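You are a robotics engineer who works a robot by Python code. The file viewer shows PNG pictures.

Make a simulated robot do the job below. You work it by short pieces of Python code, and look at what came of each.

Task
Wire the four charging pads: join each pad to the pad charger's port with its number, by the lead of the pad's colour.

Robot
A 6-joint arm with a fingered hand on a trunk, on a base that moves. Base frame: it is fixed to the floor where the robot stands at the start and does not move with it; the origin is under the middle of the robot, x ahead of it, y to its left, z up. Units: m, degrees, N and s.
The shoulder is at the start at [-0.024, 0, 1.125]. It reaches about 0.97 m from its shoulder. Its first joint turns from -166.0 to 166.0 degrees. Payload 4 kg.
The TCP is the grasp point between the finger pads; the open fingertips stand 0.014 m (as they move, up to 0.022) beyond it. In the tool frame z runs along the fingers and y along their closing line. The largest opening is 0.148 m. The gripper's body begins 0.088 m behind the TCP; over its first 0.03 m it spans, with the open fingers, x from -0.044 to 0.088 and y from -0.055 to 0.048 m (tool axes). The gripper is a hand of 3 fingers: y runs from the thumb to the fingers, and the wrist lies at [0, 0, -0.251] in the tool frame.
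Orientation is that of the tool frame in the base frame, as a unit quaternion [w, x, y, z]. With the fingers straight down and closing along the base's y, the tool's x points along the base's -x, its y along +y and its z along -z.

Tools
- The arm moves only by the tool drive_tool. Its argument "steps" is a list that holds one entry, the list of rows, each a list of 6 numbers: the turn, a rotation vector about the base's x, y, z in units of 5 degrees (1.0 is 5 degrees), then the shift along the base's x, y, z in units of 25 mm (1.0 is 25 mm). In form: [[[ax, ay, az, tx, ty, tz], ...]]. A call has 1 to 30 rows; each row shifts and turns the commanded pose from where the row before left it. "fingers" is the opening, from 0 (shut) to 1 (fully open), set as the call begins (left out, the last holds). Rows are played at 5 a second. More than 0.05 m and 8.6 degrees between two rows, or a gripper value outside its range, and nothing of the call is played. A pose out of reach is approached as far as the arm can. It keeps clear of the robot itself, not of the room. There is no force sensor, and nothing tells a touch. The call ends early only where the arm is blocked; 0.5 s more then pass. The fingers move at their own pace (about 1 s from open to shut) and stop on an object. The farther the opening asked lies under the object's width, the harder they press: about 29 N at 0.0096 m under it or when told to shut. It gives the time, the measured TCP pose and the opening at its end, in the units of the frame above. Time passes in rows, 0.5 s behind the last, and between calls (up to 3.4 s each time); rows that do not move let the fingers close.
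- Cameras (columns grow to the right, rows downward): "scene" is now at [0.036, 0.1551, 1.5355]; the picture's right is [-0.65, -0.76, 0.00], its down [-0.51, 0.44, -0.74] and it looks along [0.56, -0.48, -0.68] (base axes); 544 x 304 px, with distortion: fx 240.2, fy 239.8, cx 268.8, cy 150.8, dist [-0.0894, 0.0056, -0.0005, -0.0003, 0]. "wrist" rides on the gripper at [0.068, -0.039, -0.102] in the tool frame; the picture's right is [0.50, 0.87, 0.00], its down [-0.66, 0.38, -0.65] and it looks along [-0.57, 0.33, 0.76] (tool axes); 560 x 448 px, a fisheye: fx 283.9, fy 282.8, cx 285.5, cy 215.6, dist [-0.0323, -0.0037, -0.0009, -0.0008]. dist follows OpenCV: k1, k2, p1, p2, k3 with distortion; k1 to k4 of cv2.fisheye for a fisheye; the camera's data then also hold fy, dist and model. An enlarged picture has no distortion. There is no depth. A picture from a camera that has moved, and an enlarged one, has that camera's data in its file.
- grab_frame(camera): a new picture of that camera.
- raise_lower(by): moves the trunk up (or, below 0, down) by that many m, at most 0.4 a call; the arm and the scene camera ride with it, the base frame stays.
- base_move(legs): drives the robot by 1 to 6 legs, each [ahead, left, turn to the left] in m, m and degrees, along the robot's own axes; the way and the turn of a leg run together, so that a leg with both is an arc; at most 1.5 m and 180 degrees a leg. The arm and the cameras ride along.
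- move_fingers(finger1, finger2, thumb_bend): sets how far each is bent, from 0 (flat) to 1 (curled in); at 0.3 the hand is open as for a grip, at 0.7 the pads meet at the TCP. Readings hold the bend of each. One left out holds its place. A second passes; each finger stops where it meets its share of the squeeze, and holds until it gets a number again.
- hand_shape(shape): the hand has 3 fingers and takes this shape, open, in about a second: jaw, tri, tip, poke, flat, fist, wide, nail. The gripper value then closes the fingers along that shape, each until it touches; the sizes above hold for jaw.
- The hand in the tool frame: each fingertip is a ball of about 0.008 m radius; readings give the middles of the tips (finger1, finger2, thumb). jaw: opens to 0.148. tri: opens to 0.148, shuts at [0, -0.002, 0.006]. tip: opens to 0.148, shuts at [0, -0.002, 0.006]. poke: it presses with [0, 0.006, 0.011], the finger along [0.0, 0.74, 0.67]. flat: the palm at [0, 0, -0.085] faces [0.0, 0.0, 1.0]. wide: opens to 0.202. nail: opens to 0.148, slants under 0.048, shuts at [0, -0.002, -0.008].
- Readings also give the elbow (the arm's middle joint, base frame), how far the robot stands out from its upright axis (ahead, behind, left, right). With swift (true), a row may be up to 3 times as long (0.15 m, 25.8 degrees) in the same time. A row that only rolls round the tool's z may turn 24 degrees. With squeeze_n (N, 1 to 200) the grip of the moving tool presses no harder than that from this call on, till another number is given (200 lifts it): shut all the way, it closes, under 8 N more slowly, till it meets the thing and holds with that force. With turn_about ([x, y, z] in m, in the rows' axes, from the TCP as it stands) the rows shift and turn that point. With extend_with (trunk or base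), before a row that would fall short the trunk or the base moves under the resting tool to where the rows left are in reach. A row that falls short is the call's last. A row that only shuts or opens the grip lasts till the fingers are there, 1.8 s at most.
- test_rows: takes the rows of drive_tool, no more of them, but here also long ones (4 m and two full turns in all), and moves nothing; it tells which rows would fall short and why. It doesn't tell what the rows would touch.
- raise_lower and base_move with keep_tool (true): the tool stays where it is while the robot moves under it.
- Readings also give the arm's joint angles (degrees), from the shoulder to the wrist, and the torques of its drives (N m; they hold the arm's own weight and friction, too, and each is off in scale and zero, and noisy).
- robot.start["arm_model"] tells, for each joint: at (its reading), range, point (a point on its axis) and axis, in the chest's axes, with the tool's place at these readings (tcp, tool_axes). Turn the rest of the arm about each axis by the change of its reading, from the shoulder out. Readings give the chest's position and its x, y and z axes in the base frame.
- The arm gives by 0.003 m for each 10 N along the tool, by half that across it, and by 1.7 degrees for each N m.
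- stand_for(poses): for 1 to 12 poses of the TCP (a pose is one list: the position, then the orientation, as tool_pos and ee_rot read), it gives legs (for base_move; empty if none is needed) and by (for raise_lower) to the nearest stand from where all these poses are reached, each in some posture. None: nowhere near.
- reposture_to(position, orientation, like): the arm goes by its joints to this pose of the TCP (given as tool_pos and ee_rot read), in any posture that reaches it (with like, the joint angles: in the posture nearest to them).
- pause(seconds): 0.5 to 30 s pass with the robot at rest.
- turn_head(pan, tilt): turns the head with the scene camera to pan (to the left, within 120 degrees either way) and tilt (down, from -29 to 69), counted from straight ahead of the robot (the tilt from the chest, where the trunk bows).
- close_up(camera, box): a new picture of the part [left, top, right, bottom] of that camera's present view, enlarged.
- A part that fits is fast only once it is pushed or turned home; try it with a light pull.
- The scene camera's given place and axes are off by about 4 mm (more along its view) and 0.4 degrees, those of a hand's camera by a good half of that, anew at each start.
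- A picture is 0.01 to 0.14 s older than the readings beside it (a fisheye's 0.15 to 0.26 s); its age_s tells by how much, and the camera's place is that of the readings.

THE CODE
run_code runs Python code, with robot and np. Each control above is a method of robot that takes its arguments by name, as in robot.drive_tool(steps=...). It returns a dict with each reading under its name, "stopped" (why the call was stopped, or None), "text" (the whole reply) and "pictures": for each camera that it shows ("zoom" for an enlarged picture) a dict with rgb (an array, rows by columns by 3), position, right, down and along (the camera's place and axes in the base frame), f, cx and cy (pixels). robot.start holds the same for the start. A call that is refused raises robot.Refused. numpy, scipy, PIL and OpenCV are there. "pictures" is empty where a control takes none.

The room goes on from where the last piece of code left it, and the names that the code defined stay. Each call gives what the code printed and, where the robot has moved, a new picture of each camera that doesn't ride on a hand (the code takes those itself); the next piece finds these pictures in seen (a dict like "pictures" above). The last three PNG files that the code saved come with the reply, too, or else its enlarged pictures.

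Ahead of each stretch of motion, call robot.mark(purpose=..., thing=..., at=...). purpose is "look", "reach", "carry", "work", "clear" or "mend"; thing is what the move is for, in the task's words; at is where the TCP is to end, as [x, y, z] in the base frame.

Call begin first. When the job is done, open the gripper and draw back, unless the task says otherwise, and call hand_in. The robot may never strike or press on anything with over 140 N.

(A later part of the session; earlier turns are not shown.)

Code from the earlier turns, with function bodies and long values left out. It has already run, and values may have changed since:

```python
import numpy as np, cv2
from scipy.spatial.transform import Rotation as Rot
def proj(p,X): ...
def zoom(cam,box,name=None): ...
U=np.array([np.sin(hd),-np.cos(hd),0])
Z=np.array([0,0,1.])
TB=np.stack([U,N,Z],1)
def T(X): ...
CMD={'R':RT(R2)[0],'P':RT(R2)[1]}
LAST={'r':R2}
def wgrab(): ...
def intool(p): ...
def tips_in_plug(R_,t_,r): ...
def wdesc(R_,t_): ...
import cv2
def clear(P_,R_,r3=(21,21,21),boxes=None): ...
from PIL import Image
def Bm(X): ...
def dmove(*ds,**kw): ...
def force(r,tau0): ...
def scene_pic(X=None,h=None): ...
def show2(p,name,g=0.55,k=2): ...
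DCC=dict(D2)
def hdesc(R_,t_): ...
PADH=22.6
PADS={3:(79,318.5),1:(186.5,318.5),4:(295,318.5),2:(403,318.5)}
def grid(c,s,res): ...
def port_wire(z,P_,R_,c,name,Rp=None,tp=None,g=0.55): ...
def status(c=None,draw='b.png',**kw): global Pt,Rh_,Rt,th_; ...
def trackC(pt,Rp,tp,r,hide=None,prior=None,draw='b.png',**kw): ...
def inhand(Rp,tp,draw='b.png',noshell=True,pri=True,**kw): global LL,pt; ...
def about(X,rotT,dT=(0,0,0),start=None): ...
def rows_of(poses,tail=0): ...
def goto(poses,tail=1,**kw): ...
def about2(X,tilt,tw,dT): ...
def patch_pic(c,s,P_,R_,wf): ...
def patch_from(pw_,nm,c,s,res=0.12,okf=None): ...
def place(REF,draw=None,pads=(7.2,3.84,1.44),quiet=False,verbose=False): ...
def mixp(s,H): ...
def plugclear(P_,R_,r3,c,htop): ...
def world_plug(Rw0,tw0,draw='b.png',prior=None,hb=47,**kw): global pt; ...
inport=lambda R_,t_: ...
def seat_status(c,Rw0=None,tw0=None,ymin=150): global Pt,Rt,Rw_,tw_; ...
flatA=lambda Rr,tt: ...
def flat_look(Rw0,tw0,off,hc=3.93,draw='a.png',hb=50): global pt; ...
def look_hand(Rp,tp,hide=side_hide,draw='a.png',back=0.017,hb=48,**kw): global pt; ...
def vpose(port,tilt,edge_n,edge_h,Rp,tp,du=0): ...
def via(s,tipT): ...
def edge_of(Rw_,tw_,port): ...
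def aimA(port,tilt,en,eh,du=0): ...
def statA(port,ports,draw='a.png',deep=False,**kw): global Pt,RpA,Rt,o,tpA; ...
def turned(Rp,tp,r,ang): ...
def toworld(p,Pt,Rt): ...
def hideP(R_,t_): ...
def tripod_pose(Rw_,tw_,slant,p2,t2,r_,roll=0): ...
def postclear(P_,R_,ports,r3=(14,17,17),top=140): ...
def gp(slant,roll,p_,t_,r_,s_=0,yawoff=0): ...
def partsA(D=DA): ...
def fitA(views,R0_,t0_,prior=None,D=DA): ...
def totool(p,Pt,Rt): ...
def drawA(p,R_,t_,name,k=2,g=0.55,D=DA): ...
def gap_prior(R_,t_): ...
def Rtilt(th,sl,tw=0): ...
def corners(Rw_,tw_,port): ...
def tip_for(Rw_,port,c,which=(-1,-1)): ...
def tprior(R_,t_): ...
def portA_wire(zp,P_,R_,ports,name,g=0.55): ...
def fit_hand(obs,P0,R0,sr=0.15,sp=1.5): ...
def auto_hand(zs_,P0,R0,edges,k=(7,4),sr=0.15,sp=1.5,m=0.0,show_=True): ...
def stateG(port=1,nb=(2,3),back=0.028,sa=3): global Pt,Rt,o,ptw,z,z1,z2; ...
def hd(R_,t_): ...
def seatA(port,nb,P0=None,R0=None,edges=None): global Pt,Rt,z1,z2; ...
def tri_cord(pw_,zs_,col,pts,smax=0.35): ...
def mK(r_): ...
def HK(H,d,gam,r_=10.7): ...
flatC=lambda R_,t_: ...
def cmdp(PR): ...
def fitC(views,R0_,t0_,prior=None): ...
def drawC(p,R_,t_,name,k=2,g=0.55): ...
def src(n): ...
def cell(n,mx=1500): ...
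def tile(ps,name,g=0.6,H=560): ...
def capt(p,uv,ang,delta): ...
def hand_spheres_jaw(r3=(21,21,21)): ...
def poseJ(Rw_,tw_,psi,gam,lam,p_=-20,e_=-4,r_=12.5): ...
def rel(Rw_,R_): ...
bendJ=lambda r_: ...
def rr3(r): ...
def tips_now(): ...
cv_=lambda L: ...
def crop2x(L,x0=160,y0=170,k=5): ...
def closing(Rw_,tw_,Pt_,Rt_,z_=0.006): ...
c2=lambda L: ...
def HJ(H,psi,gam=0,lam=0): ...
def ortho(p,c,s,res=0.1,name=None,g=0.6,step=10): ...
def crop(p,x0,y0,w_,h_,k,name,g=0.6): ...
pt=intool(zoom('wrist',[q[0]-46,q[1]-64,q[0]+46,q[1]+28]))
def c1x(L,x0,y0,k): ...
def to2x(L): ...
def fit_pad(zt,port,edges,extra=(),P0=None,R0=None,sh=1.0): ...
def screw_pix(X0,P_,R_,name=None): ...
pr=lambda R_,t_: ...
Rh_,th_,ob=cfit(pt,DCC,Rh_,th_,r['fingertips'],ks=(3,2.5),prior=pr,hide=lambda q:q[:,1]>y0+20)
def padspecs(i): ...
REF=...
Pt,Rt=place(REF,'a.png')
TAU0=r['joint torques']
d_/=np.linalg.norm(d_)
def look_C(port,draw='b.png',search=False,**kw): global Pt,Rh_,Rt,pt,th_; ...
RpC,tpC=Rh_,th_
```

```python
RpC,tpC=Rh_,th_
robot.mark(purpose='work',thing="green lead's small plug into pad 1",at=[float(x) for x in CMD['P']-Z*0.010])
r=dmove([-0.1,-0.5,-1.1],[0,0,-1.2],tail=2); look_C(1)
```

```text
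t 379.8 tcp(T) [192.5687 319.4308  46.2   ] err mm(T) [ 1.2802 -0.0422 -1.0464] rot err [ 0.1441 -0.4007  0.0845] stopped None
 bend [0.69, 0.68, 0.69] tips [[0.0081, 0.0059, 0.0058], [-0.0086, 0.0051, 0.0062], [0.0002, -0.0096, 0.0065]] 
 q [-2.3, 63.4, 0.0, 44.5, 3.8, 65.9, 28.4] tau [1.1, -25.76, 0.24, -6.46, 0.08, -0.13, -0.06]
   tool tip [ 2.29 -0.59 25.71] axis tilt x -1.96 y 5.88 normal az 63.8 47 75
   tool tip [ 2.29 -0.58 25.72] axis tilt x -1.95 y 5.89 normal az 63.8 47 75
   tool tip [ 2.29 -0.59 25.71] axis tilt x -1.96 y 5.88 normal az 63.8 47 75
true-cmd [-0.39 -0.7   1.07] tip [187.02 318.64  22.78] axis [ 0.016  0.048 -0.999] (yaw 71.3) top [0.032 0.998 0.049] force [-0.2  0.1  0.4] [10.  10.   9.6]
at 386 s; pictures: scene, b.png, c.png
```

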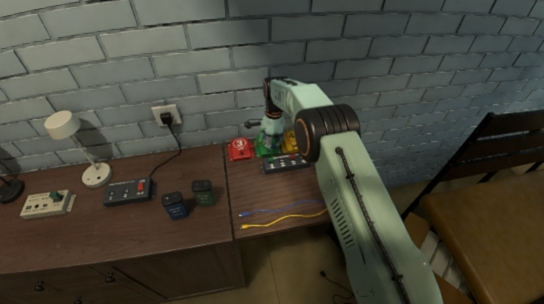

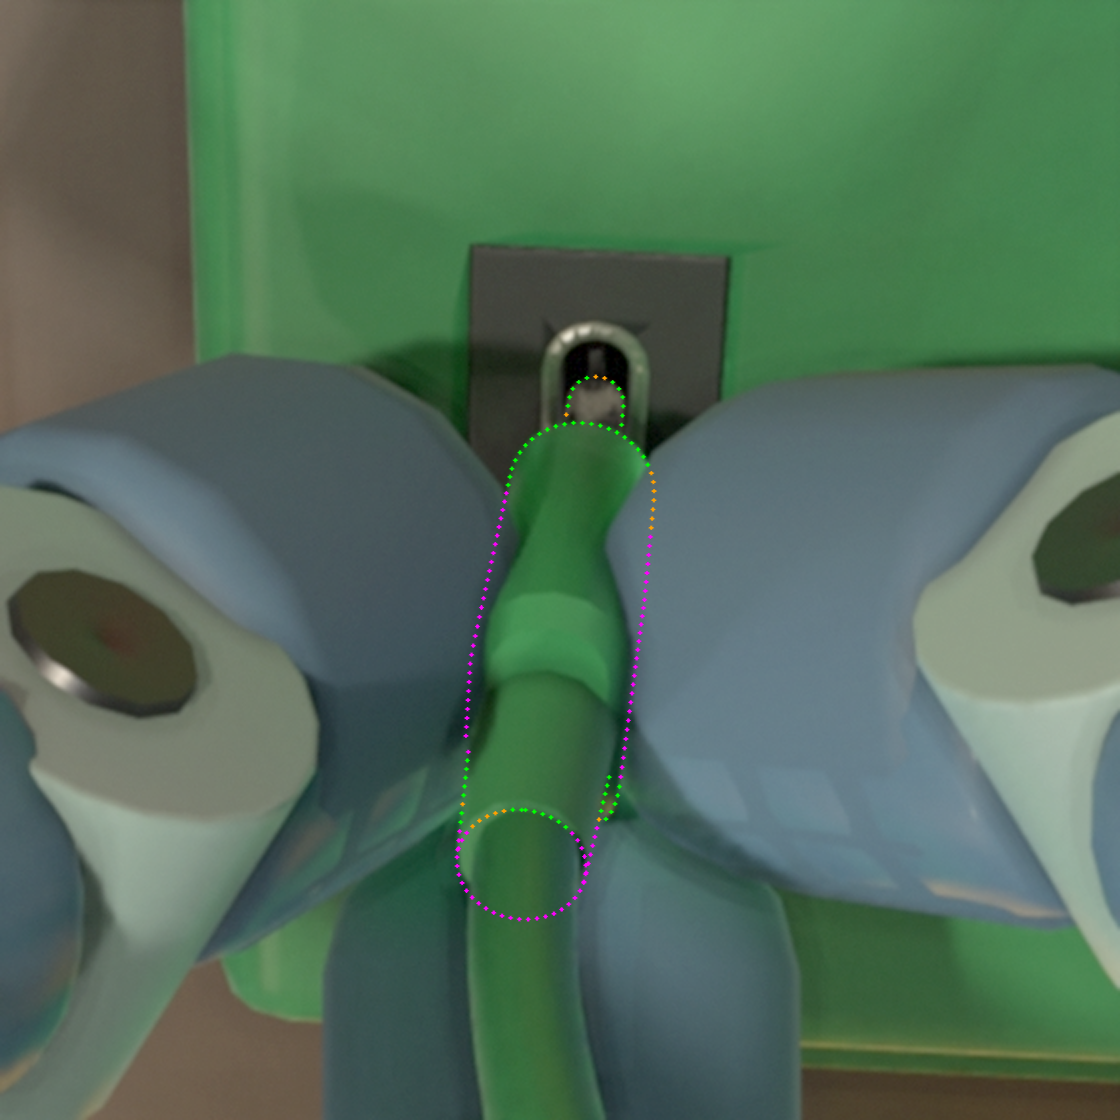

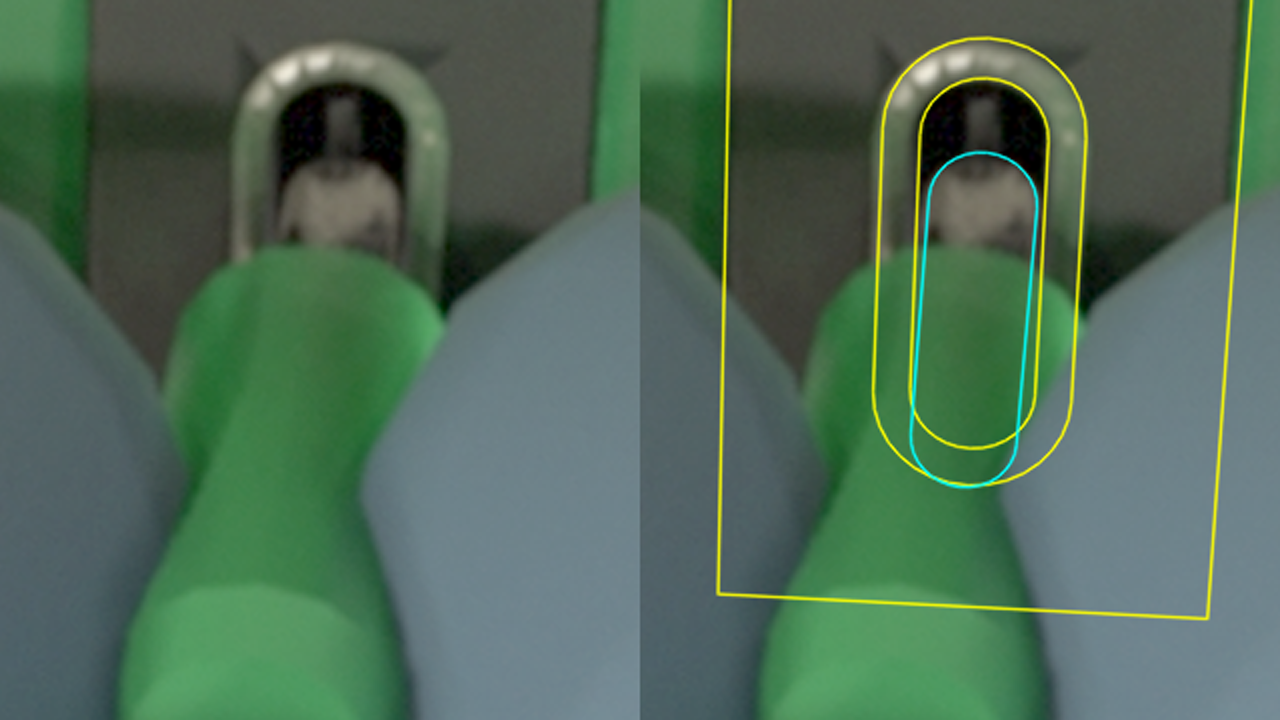

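```python
RpC,tpC=Rh_,th_
XR=Pt+Rt@th_+U*0.0041
ps=[about(XR,[0,-3,0],[0,0.3,-0.1]),about(XR,[0,-6,0],[-0.1,0.6,-0.3]),about(XR,[0,-9,0],[-0.5,0.7,-0.5]),about(XR,[0,-9,0],[-1.4,0.7,-0.7]),about(XR,[0,-9,0],[-2.3,0.7,-0.9])]
for P_,R_ in ps:
    dR=R_@CMD['R'].T; print(wdesc(dR@Rt@RpC,Pt+(P_-CMD['P'])+dR@Rt@tpC))
r=goto(ps,tail=2); look_C(1)
```

```text
tip [187.02 318.94  22.47] axis [ 0.069  0.048 -0.996] (yaw 35.2) top [0.029 0.998 0.051]
tip [186.94 319.24  22.06] axis [ 0.121  0.048 -0.991] (yaw 21.9) top [0.027 0.998 0.052]
tip [186.57 319.34  21.64] axis [ 0.172  0.048 -0.984] (yaw 15.7) top [0.024 0.998 0.053]
tip [185.67 319.34  21.44] axis [ 0.172  0.048 -0.984] (yaw 15.7) top [0.024 0.998 0.053]
tip [184.77 319.34  21.24] axis [ 0.172  0.048 -0.984] (yaw 15.7) top [0.024 0.998 0.053]
t 390.7 tcp(T) [185.757 321.531  46.8  ] err mm(T) [0.7591 1.358  0.8021] rot err [-0.1918 -0.0036 -0.1237] stopped None
 bend [0.69, 0.69, 0.69] tips [[0.0081, 0.0059, 0.0058], [-0.0086, 0.0051, 0.0062], [0.0002, -0.0096, 0.0065]] 
 q [-6.0, 64.9, 0.0, 41.6, -5.9, 68.1, 36.2] tau [0.49, -27.08, 0.49, -6.96, 0.02, -0.24, -0.14]
   tool tip [-0.49 -1.09 25.5 ] axis tilt x -11.14 y 4.92 normal az 63.7 39 99
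   tool tip [-0.49 -1.19 25.45] axis tilt x -11.23 y 4.72 normal az 64.0 37 98
   tool tip [-0.46 -1.15 25.43] axis tilt x -11.21 y 4.78 normal az 65.0 36 96
true-cmd [-0.81  0.01  1.51] tip [186.4  318.25  22.15] axis [ 0.297 -0.043 -0.954] (yaw -8.3) top [ 0.033  0.999 -0.035] force [ 0.   0.6 -1.1] [10.  10.   9.6]
at 391 s; pictures: scene, b.png, c.png
```

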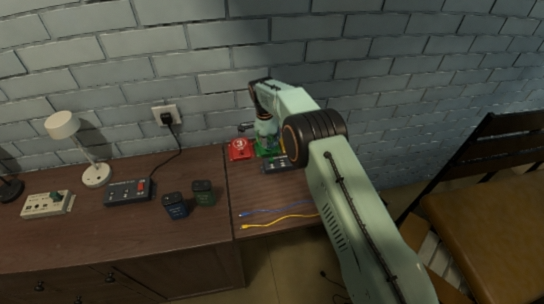

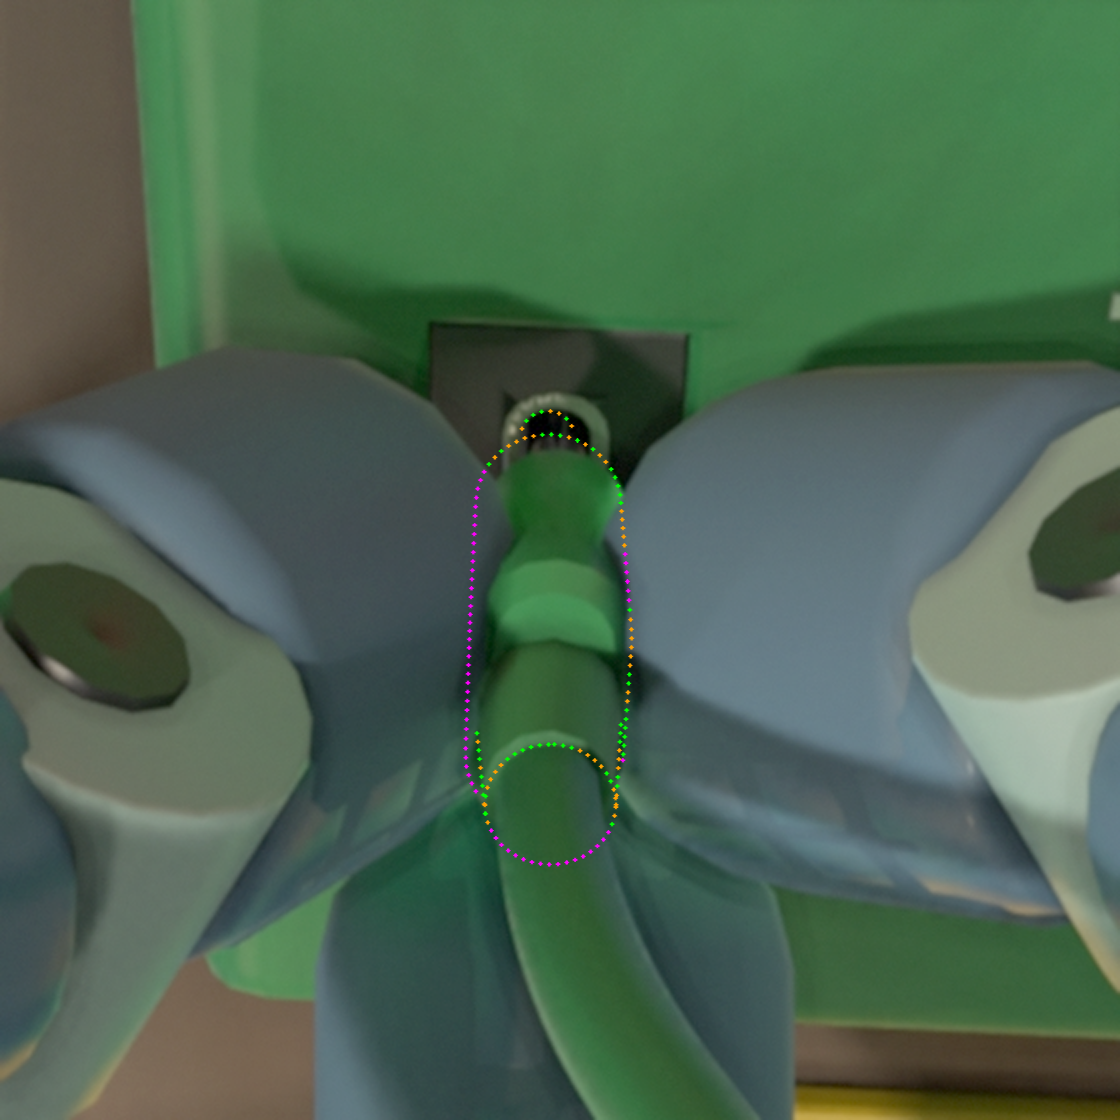

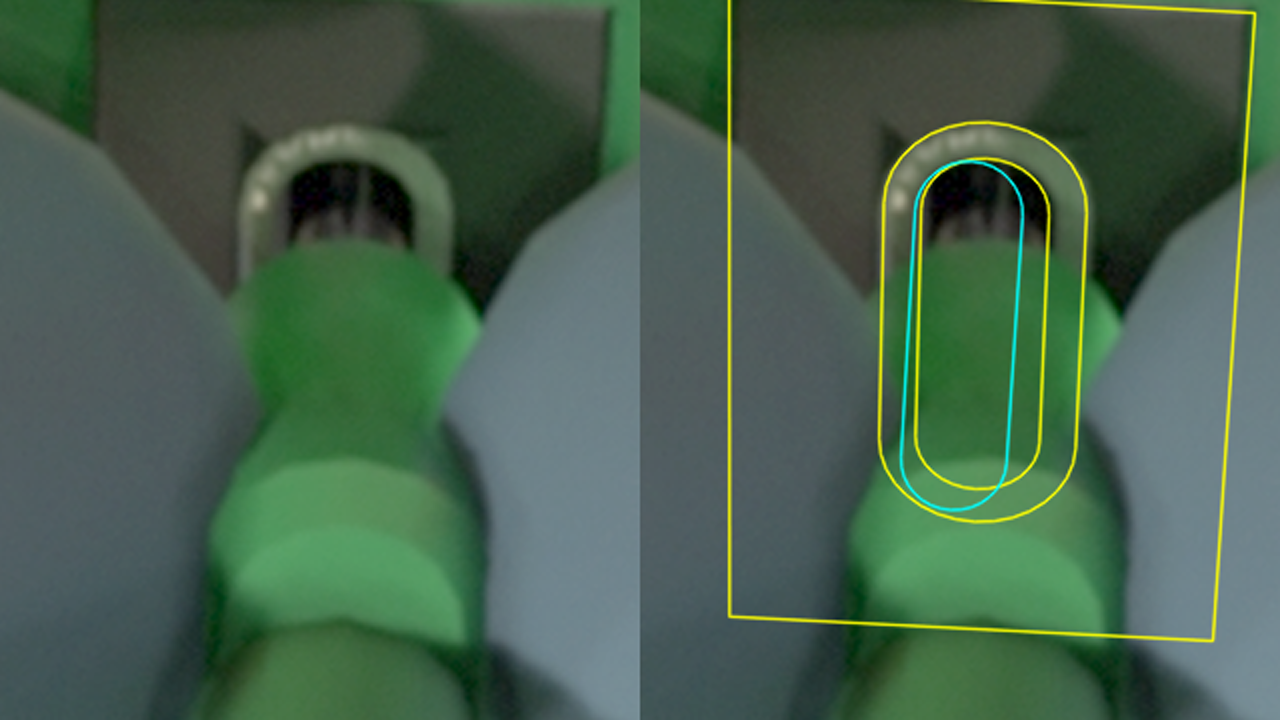

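```python
q=proj(intool(wgrab()),tpC-RpC[:,2]*0.012)[0]; pt=intool(zoom('wrist',[q[0]-46,q[1]-46,q[0]+46,q[1]+46]))
crop(pt,210,170,140,270,4,'a.png',0.5)
sp=scene_pic(Bm([187,318,32])[0],10); show2(sp,'c.png',0.7)
Pt,Rt=place(REF)
```

```text
place: true-read [-1.57 -1.35  0.71] true-cmd [-0.81  0.01  1.51] rot [ 0.06 -0.06  0.05] sd [0.14 0.06 0.12]
    [('port', 0.67, [-0.01, 0.03]), ('screw', 0.95, [0.05, -0.07]), ('flange', 0.96, [-0.1, -0.02]), ('P', 0.93, [0.05, -0.01]), ('screwB', 0.79, [0.22, 0.01]), ('s3', 0.97, [0.08, -0.03]), ('cs', 0.91, [-0.02, -0.01]), ('g1', 0.67, [0.04, -0.02])]
at 391 s; pictures: a.png, c.png
```

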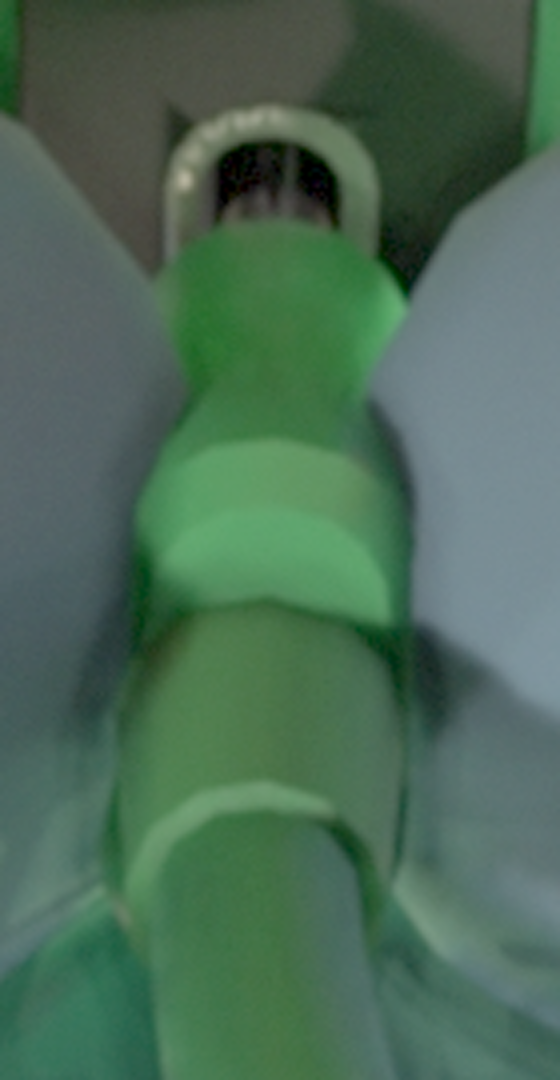

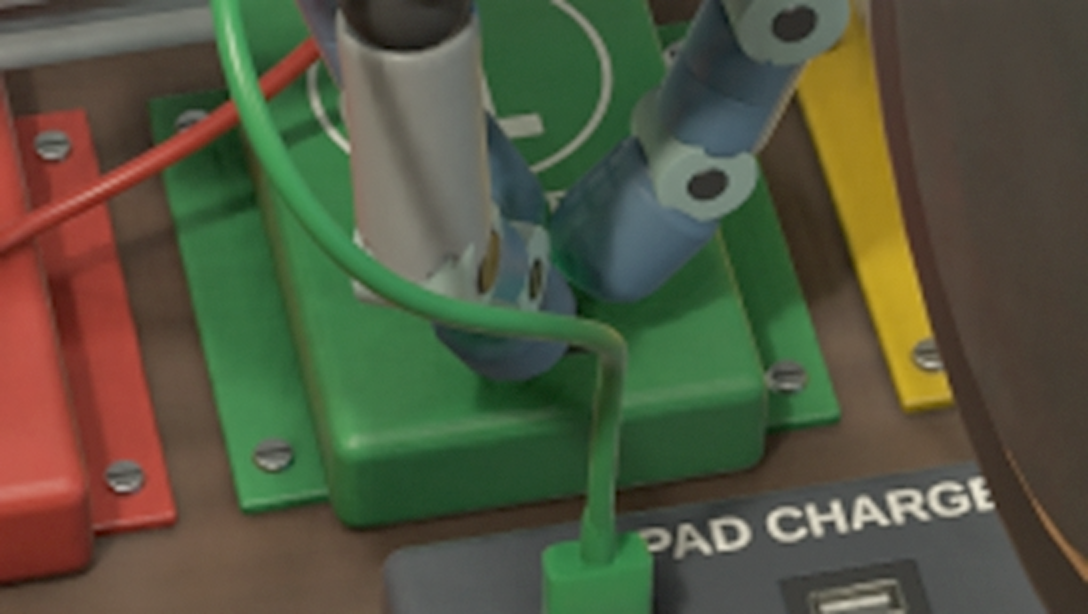

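```python
cc=lambda L:to2x(c1x(L,210,170,4))
vW=(pt,{'body':cc([(158,285),(180,250),(220,228),(280,220),(335,228),(385,265),(405,300),(135,560),(135,620),(412,560)]),'rear':cc([(160,560),(200,522),(270,506),(335,520),(380,570)]),'end':cc([(125,880),(150,830),(200,795),(265,782),(330,800)]),'rel':cc([(118,760),(402,760)])},1.0)
prg=lambda R_,t_:[((t_-R_[:,2]*0.020)[2]-(tpC-RpC[:,2]*0.020)[2])/0.0005,np.degrees(R_[:,0]@RpC[:,1])/2]
Rh_,th_,s=fitC([vW],Rh_,th_,prior=prg); print(hdesc(Rh_,th_),s.sd.round(2),round(s.cost,1)); print(wdesc(Rt@Rh_,Pt+Rt@th_)); drawC(pt,Rh_,th_,'a.png')
def ccorners(Rw_,tw_,port):
    sg=np.sign(Rw_[:,0]@U); c=np.r_[PADS[port][0]+0.15,PADS[port][1],PADH]
    return {nm:(T(tw_+Rw_@np.array([a*sg*DCC['sw'],0,0])/1000)*1000-c).round(2) for nm,a in (('L',-1),('R',1))}
print(ccorners(Rt@Rh_,Pt+Rt@th_,1))
```

```text
tool tip [-1.15 -0.1  25.34] axis tilt x -12.94 y 7.11 normal az 64.6 [0.27 0.18 0.54 0.28 0.24 1.76] 22.3
tip [187.42 318.82  22.38] axis [ 0.341 -0.024 -0.94 ] (yaw -4.0) top [ 0.045  0.999 -0.009]
{'L': array([-2.14,  0.28, -1.61]), 'R': array([ 5.48, -0.04,  1.17])}
at 391 s; pictures: a.png
```

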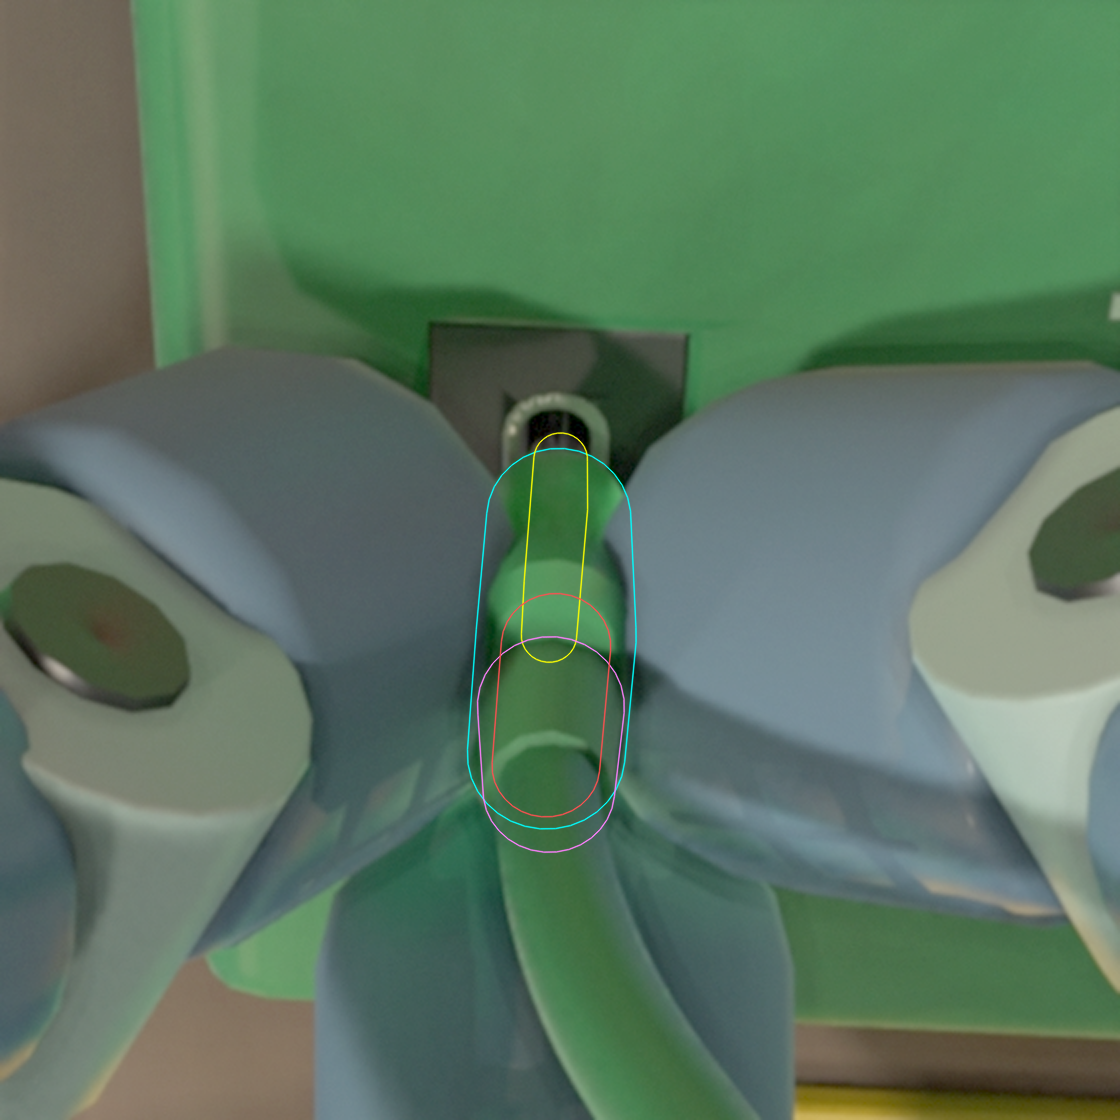

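```python
RpC,tpC=Rh_,th_; Rw_=Rt@RpC; XL=Pt+Rt@tpC-Rw_[:,0]*np.sign(Rw_[:,0]@U)*0.00406
ps=[about2(XL,(0,0),0,[-0.9,0,0]),about2(XL,(0,1),0.3,[-1.8,-0.1,0]),about2(XL,(0.3,5),0.6,[-2.3,-0.1,-0.1]),about2(XL,(0.6,9.5),0.9,[-2.5,-0.1,-0.3]),about2(XL,(0.9,14),1.2,[-2.6,-0.1,-0.5]),about2(XL,(1.1,17.5),1.2,[-2.6,-0.1,-0.8])]
for P_,R_ in ps:
    dR=R_@CMD['R'].T; print(ccorners(dR@Rt@RpC,Pt+(P_-CMD['P'])+dR@Rt@tpC,1),clear(P_,R_,(10,10,10)).get('pad1'))
r=goto(ps,tail=2); look_C(1,sa=(1.5,7,1)); print(ccorners(Rt@Rh_,Pt+Rt@th_,1))
```

```text
{'L': array([-3.04,  0.28, -1.61]), 'R': array([ 4.58, -0.04,  1.17])} (8.1, 0)
{'L': array([-3.94,  0.18, -1.61]), 'R': array([ 3.73, -0.1 ,  1.04])} (8.2, 0)
{'L': array([-4.44,  0.18, -1.71]), 'R': array([ 3.4 , -0.07,  0.39])} (8.4, 0)
{'L': array([-4.64,  0.18, -1.91]), 'R': array([ 3.34, -0.04, -0.43])} (7.3, 19)
{'L': array([-4.74,  0.18, -2.11]), 'R': array([ 3.33,  0.  , -1.26])} (5.9, 19)
{'L': array([-4.74,  0.18, -2.41]), 'R': array([ 3.37, -0.  , -2.06])} (4.6, 19)
t 392.4 tcp(T) [190.106 319.619  45.3  ] err mm(T) [-0.2241 -0.1328  1.4854] rot err [-0.1978 -0.1463 -0.3774] stopped None
 bend [0.69, 0.69, 0.69] tips [[0.0081, 0.0059, 0.0058], [-0.0086, 0.0051, 0.0062], [0.0002, -0.0096, 0.0065]] 
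 q [0.6, 63.8, 0.0, 45.2, 13.8, 65.1, 20.2] tau [1.87, -24.92, 0.67, -6.12, 0.02, -0.16, -0.12]
   tool tip [-3.78  0.89 24.33] axis tilt x -20.30 y 10.17 normal az 64.3 61 88
   tool tip [-2.82  0.13 24.59] axis tilt x -18.78 y 8.94 normal az 65.3 50 85
   tool tip [-2.87 -0.01 24.64] axis tilt x -18.84 y 8.67 normal az 66.0 52 92
true-cmd [-1.39  0.17  1.38] tip [187.47 318.6   20.64] axis [ 0.185 -0.015 -0.983] (yaw -4.7) top [ 0.02   1.    -0.012] force [-0.  -0.5  1.4] [10.  10.   9.6]
{'L': array([-2.27, -0.03, -2.72]), 'R': array([ 5.7 , -0.17, -1.21])}
at 393 s; pictures: scene, b.png, c.png
```

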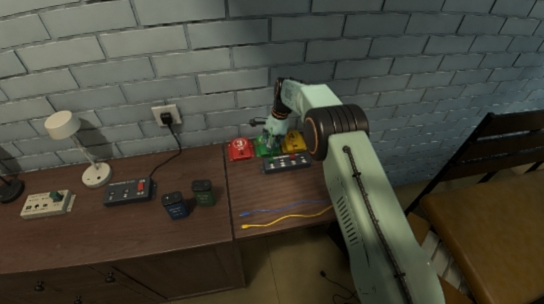

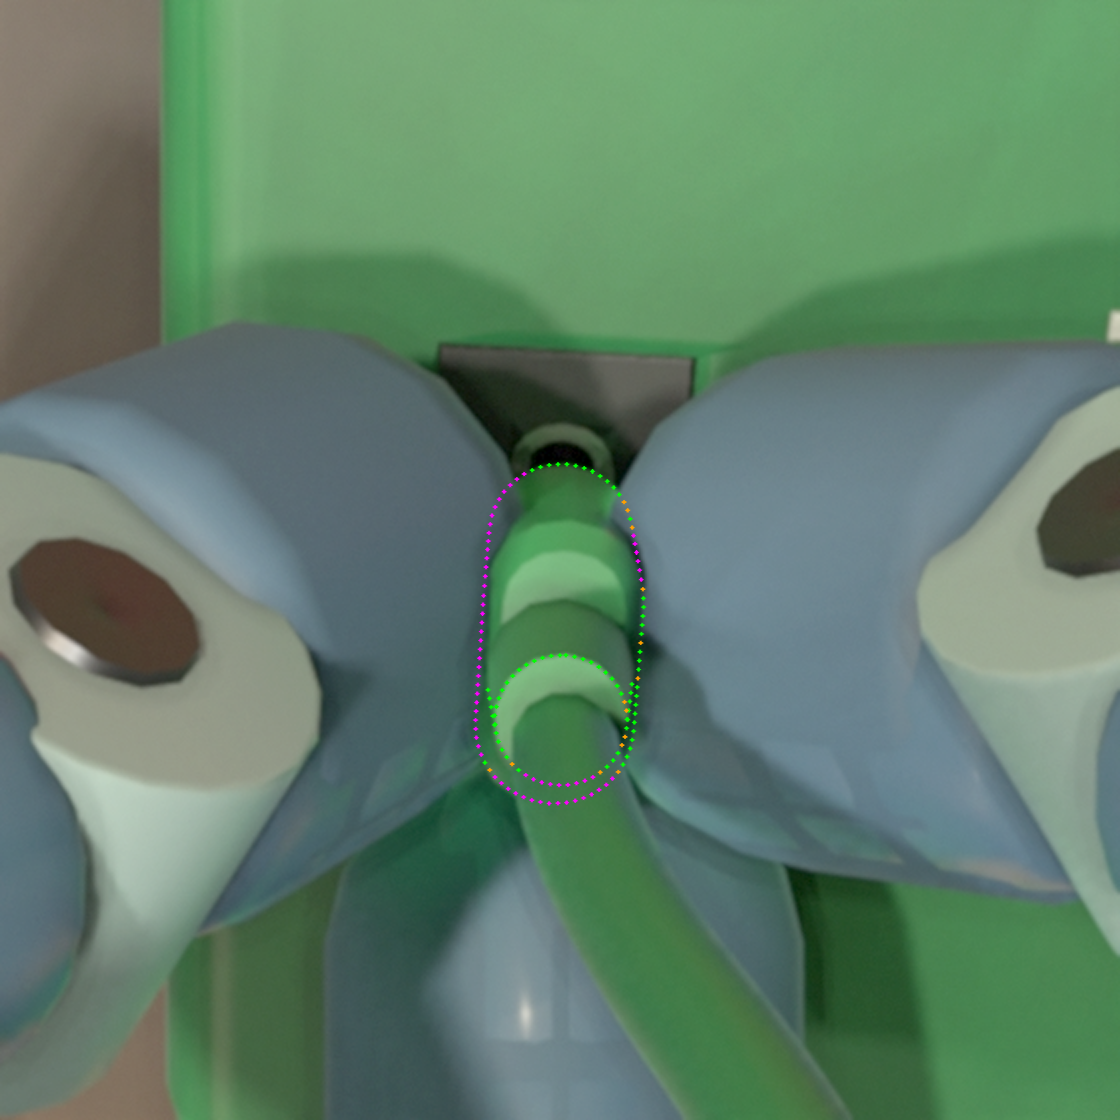

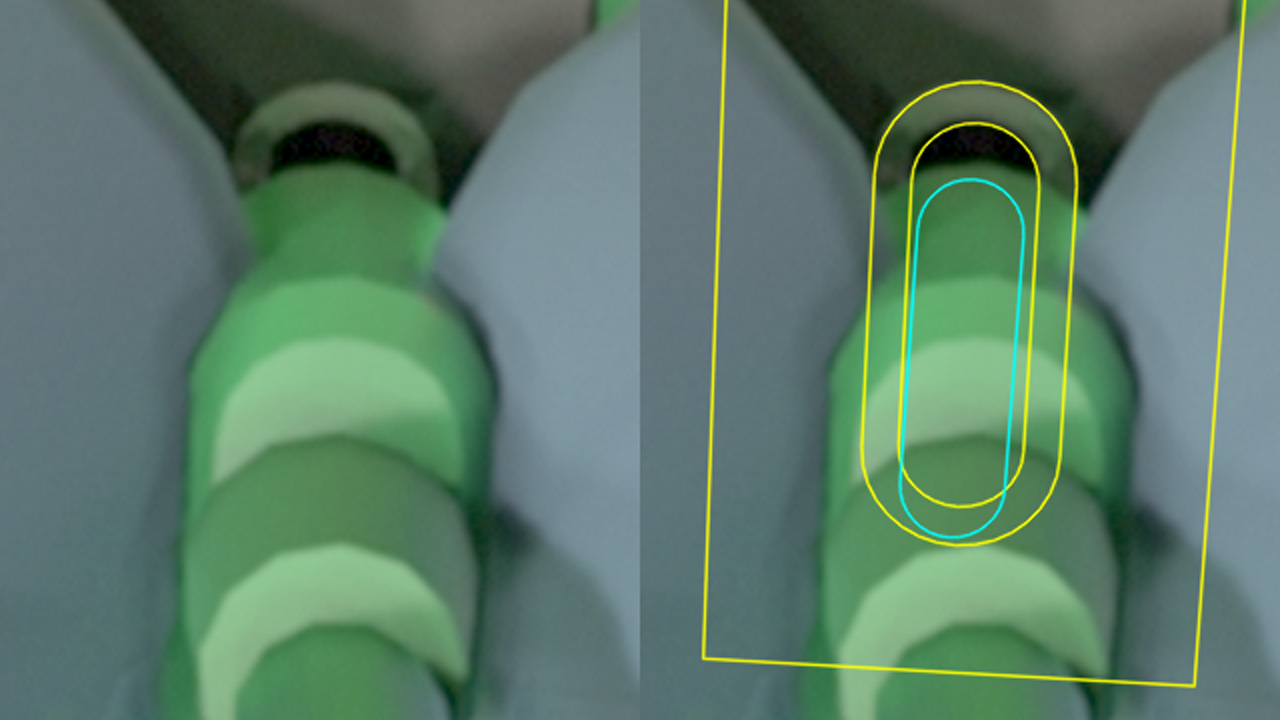

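```python
sp=scene_pic(Bm([187,318,32])[0],10); drawC(sp,Rt@Rh_,Pt+Rt@th_,'c.png',g=0.7); show2(sp,'b.png',0.7)
crop(pt,210,190,140,250,4,'a.png',0.5)
print(tips_in_plug(Rh_,th_,r).round(1))
```

```text
[[  0.7   9.8 -20.3]
 [-12.7   1.9 -14.3]
 [  0.5  -7.6 -19.7]]
at 393 s; pictures: c.png, b.png, a.png
```

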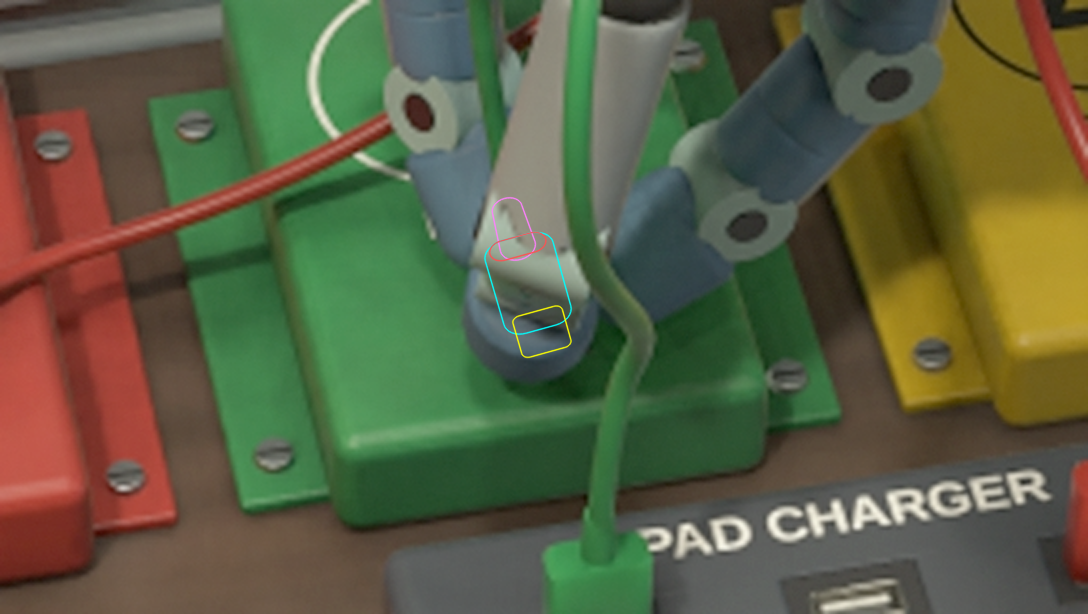

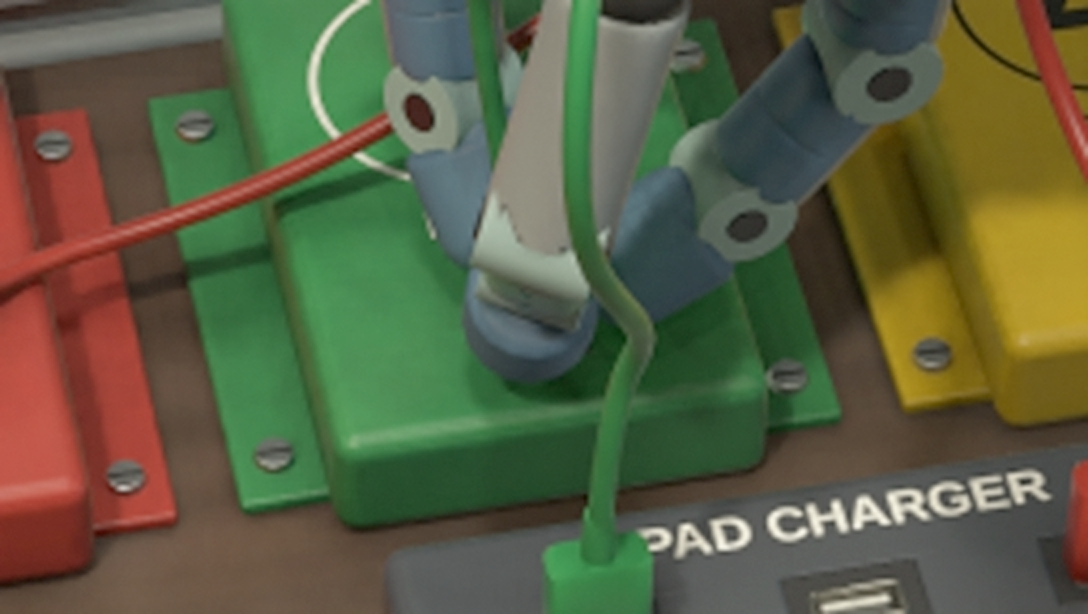

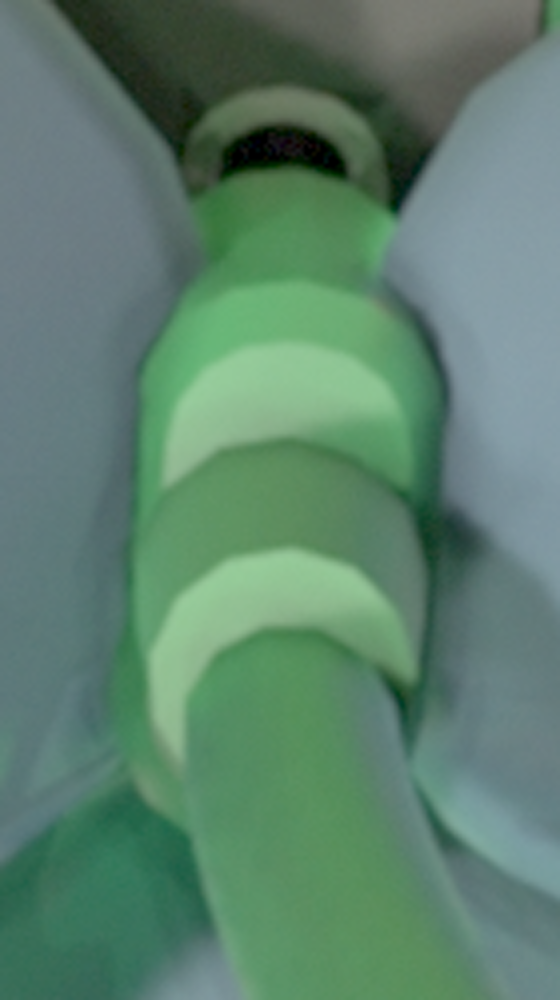

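```python
RpC,tpC=Rh_,th_
r=dmove([1.3,0,0],[1.4,0,0],[1.3,0,-0.2],[0.9,0,-0.4],tail=2)
dR=Rot.from_rotvec(np.radians(14)*np.cross(RpC[:,2],[0,0,1])/np.linalg.norm(np.cross(RpC[:,2],[0,0,1]))).as_matrix(); M_=tpC-RpC[:,2]*0.020
RpC=dR@RpC; tpC=M_+RpC[:,2]*0.020
look_C(1,sa=(1.5,5,1),st=(0.8,0.3,0.3)); print(ccorners(Rt@Rh_,Pt+Rt@th_,1))
```

```text
t 393.8 tcp(T) [196.4365 319.7767  42.3   ] err mm(T) [ 1.2064  0.025  -0.9146] rot err [-0.1978 -0.1463 -0.3774] stopped None
 bend [0.68, 0.69, 0.68] tips [[0.0101, 0.0048, 0.0059], [-0.0076, 0.0044, 0.0056], [-0.0002, -0.0103, 0.0057]] 
 q [1.0, 63.8, 0.0, 45.3, 13.8, 65.1, 19.8] tau [1.11, -26.85, 0.61, -6.47, 0.11, -0.17, -0.04]
   tool tip [-0.45 -1.63 25.52] axis tilt x -11.66 y 2.62 normal az 64.4 42 87
   tool tip [-0.45 -1.63 25.52] axis tilt x -11.66 y 2.62 normal az 64.4 42 87
   tool tip [-0.45 -1.64 25.52] axis tilt x -11.67 y 2.62 normal az 64.5 42 87
true-cmd [-0.99  0.05  0.95] tip [188.49 317.71  19.33] axis [-0.011 -0.068 -0.998] (yaw -99.4) top [ 0.011  0.998 -0.068] force [-0.1  0.1 -0.2] [11.2  8.8 10.3]
{'L': array([-1.32, -0.95, -3.22]), 'R': array([ 6.8 , -1.04, -3.31])}
at 394 s; pictures: scene, b.png, c.png
```

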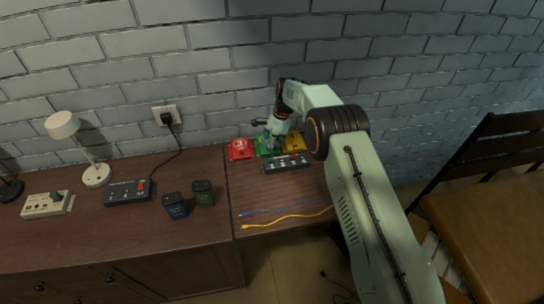

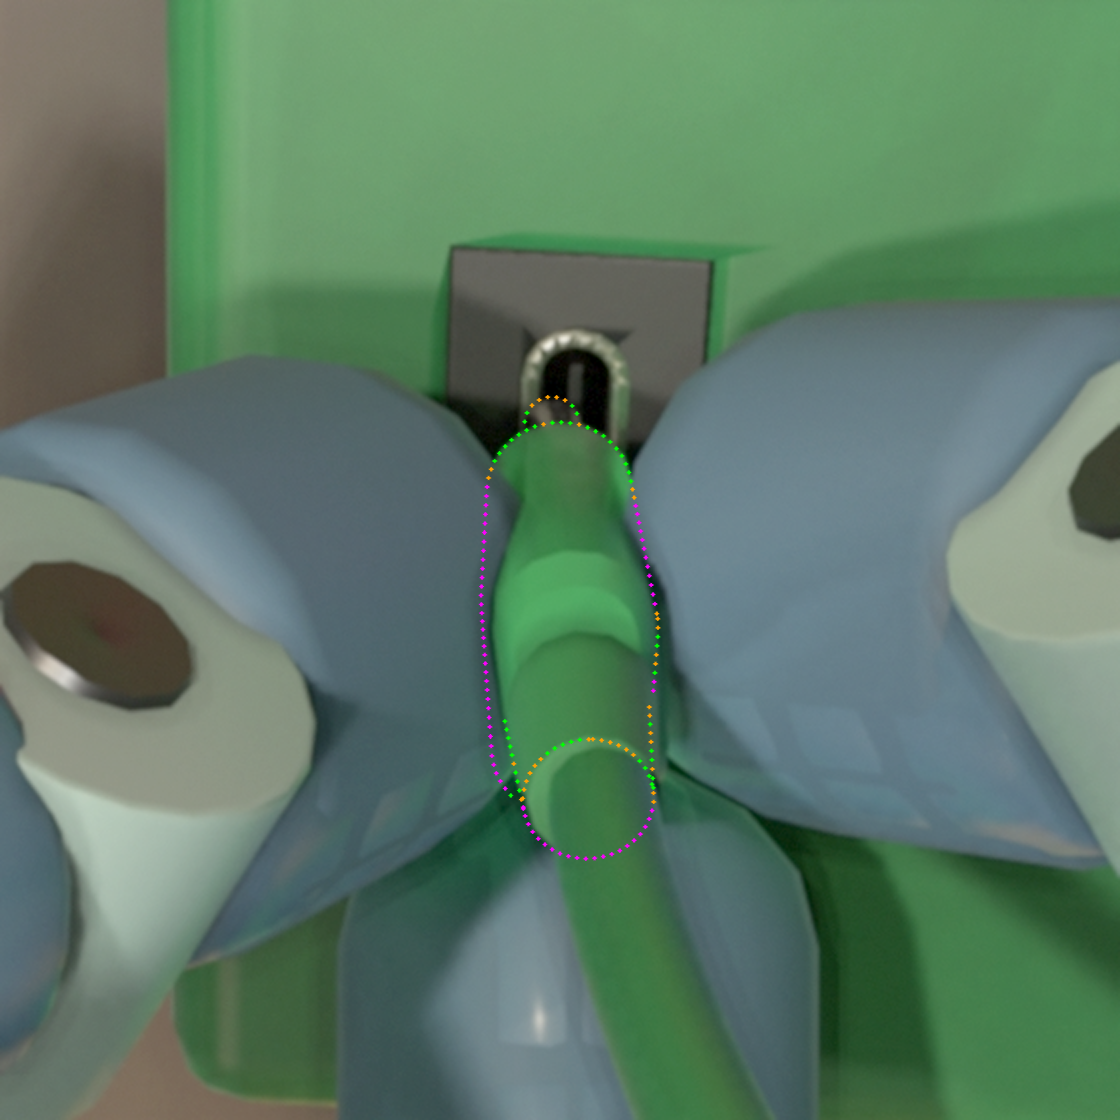

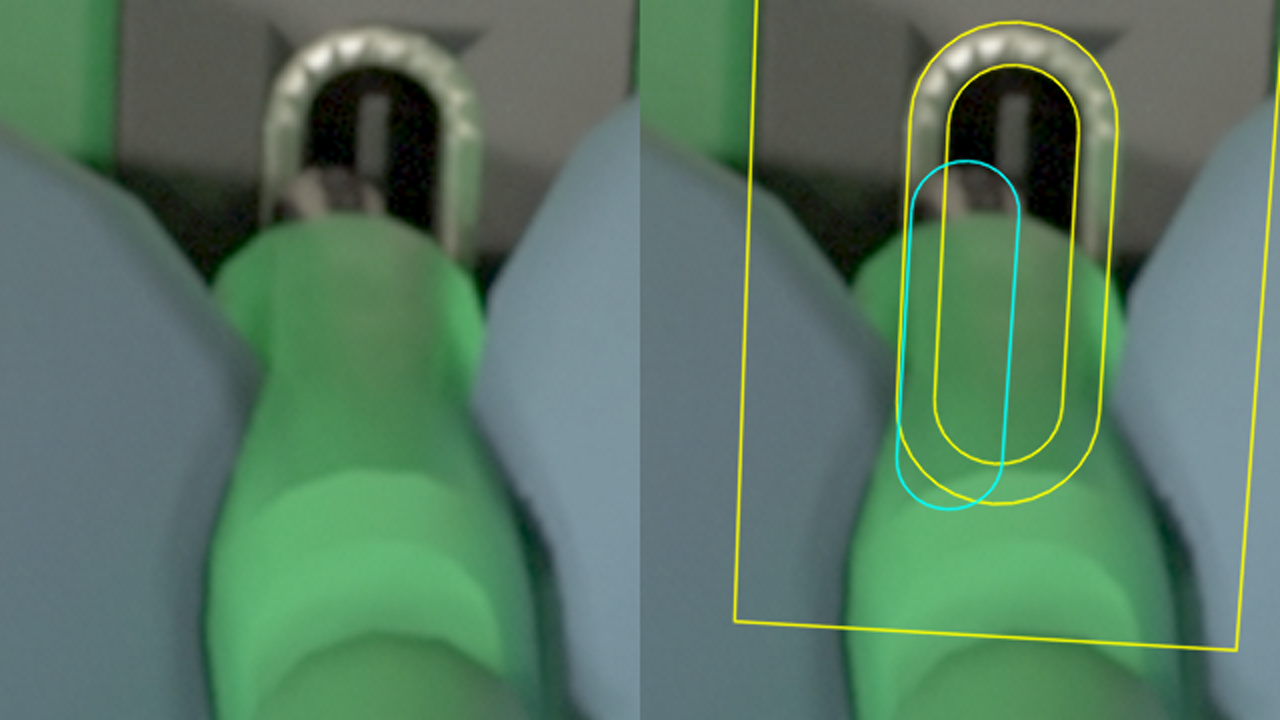

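```python
w=wgrab(); Image.fromarray(w['rgb']).resize((1120,896),Image.LANCZOS).save('a.png')
q=proj(intool(w),tpC)[0]; print(q)
z=zoom('wrist',[q[0]-30,q[1]-30,q[0]+30,q[1]+30]); print(z['rgb'].shape); Image.fromarray(z['rgb']).resize((900,int(900*z['rgb'].shape[0]/z['rgb'].shape[1])),Image.LANCZOS).save('b.png')
s=scene_pic() if 'scene_pic' in globals() else None
print(type(s))
```

```text
[281.9099 164.9137]
(560, 560, 3)
<class 'dict'>
at 394 s; pictures: a.png, b.png
```

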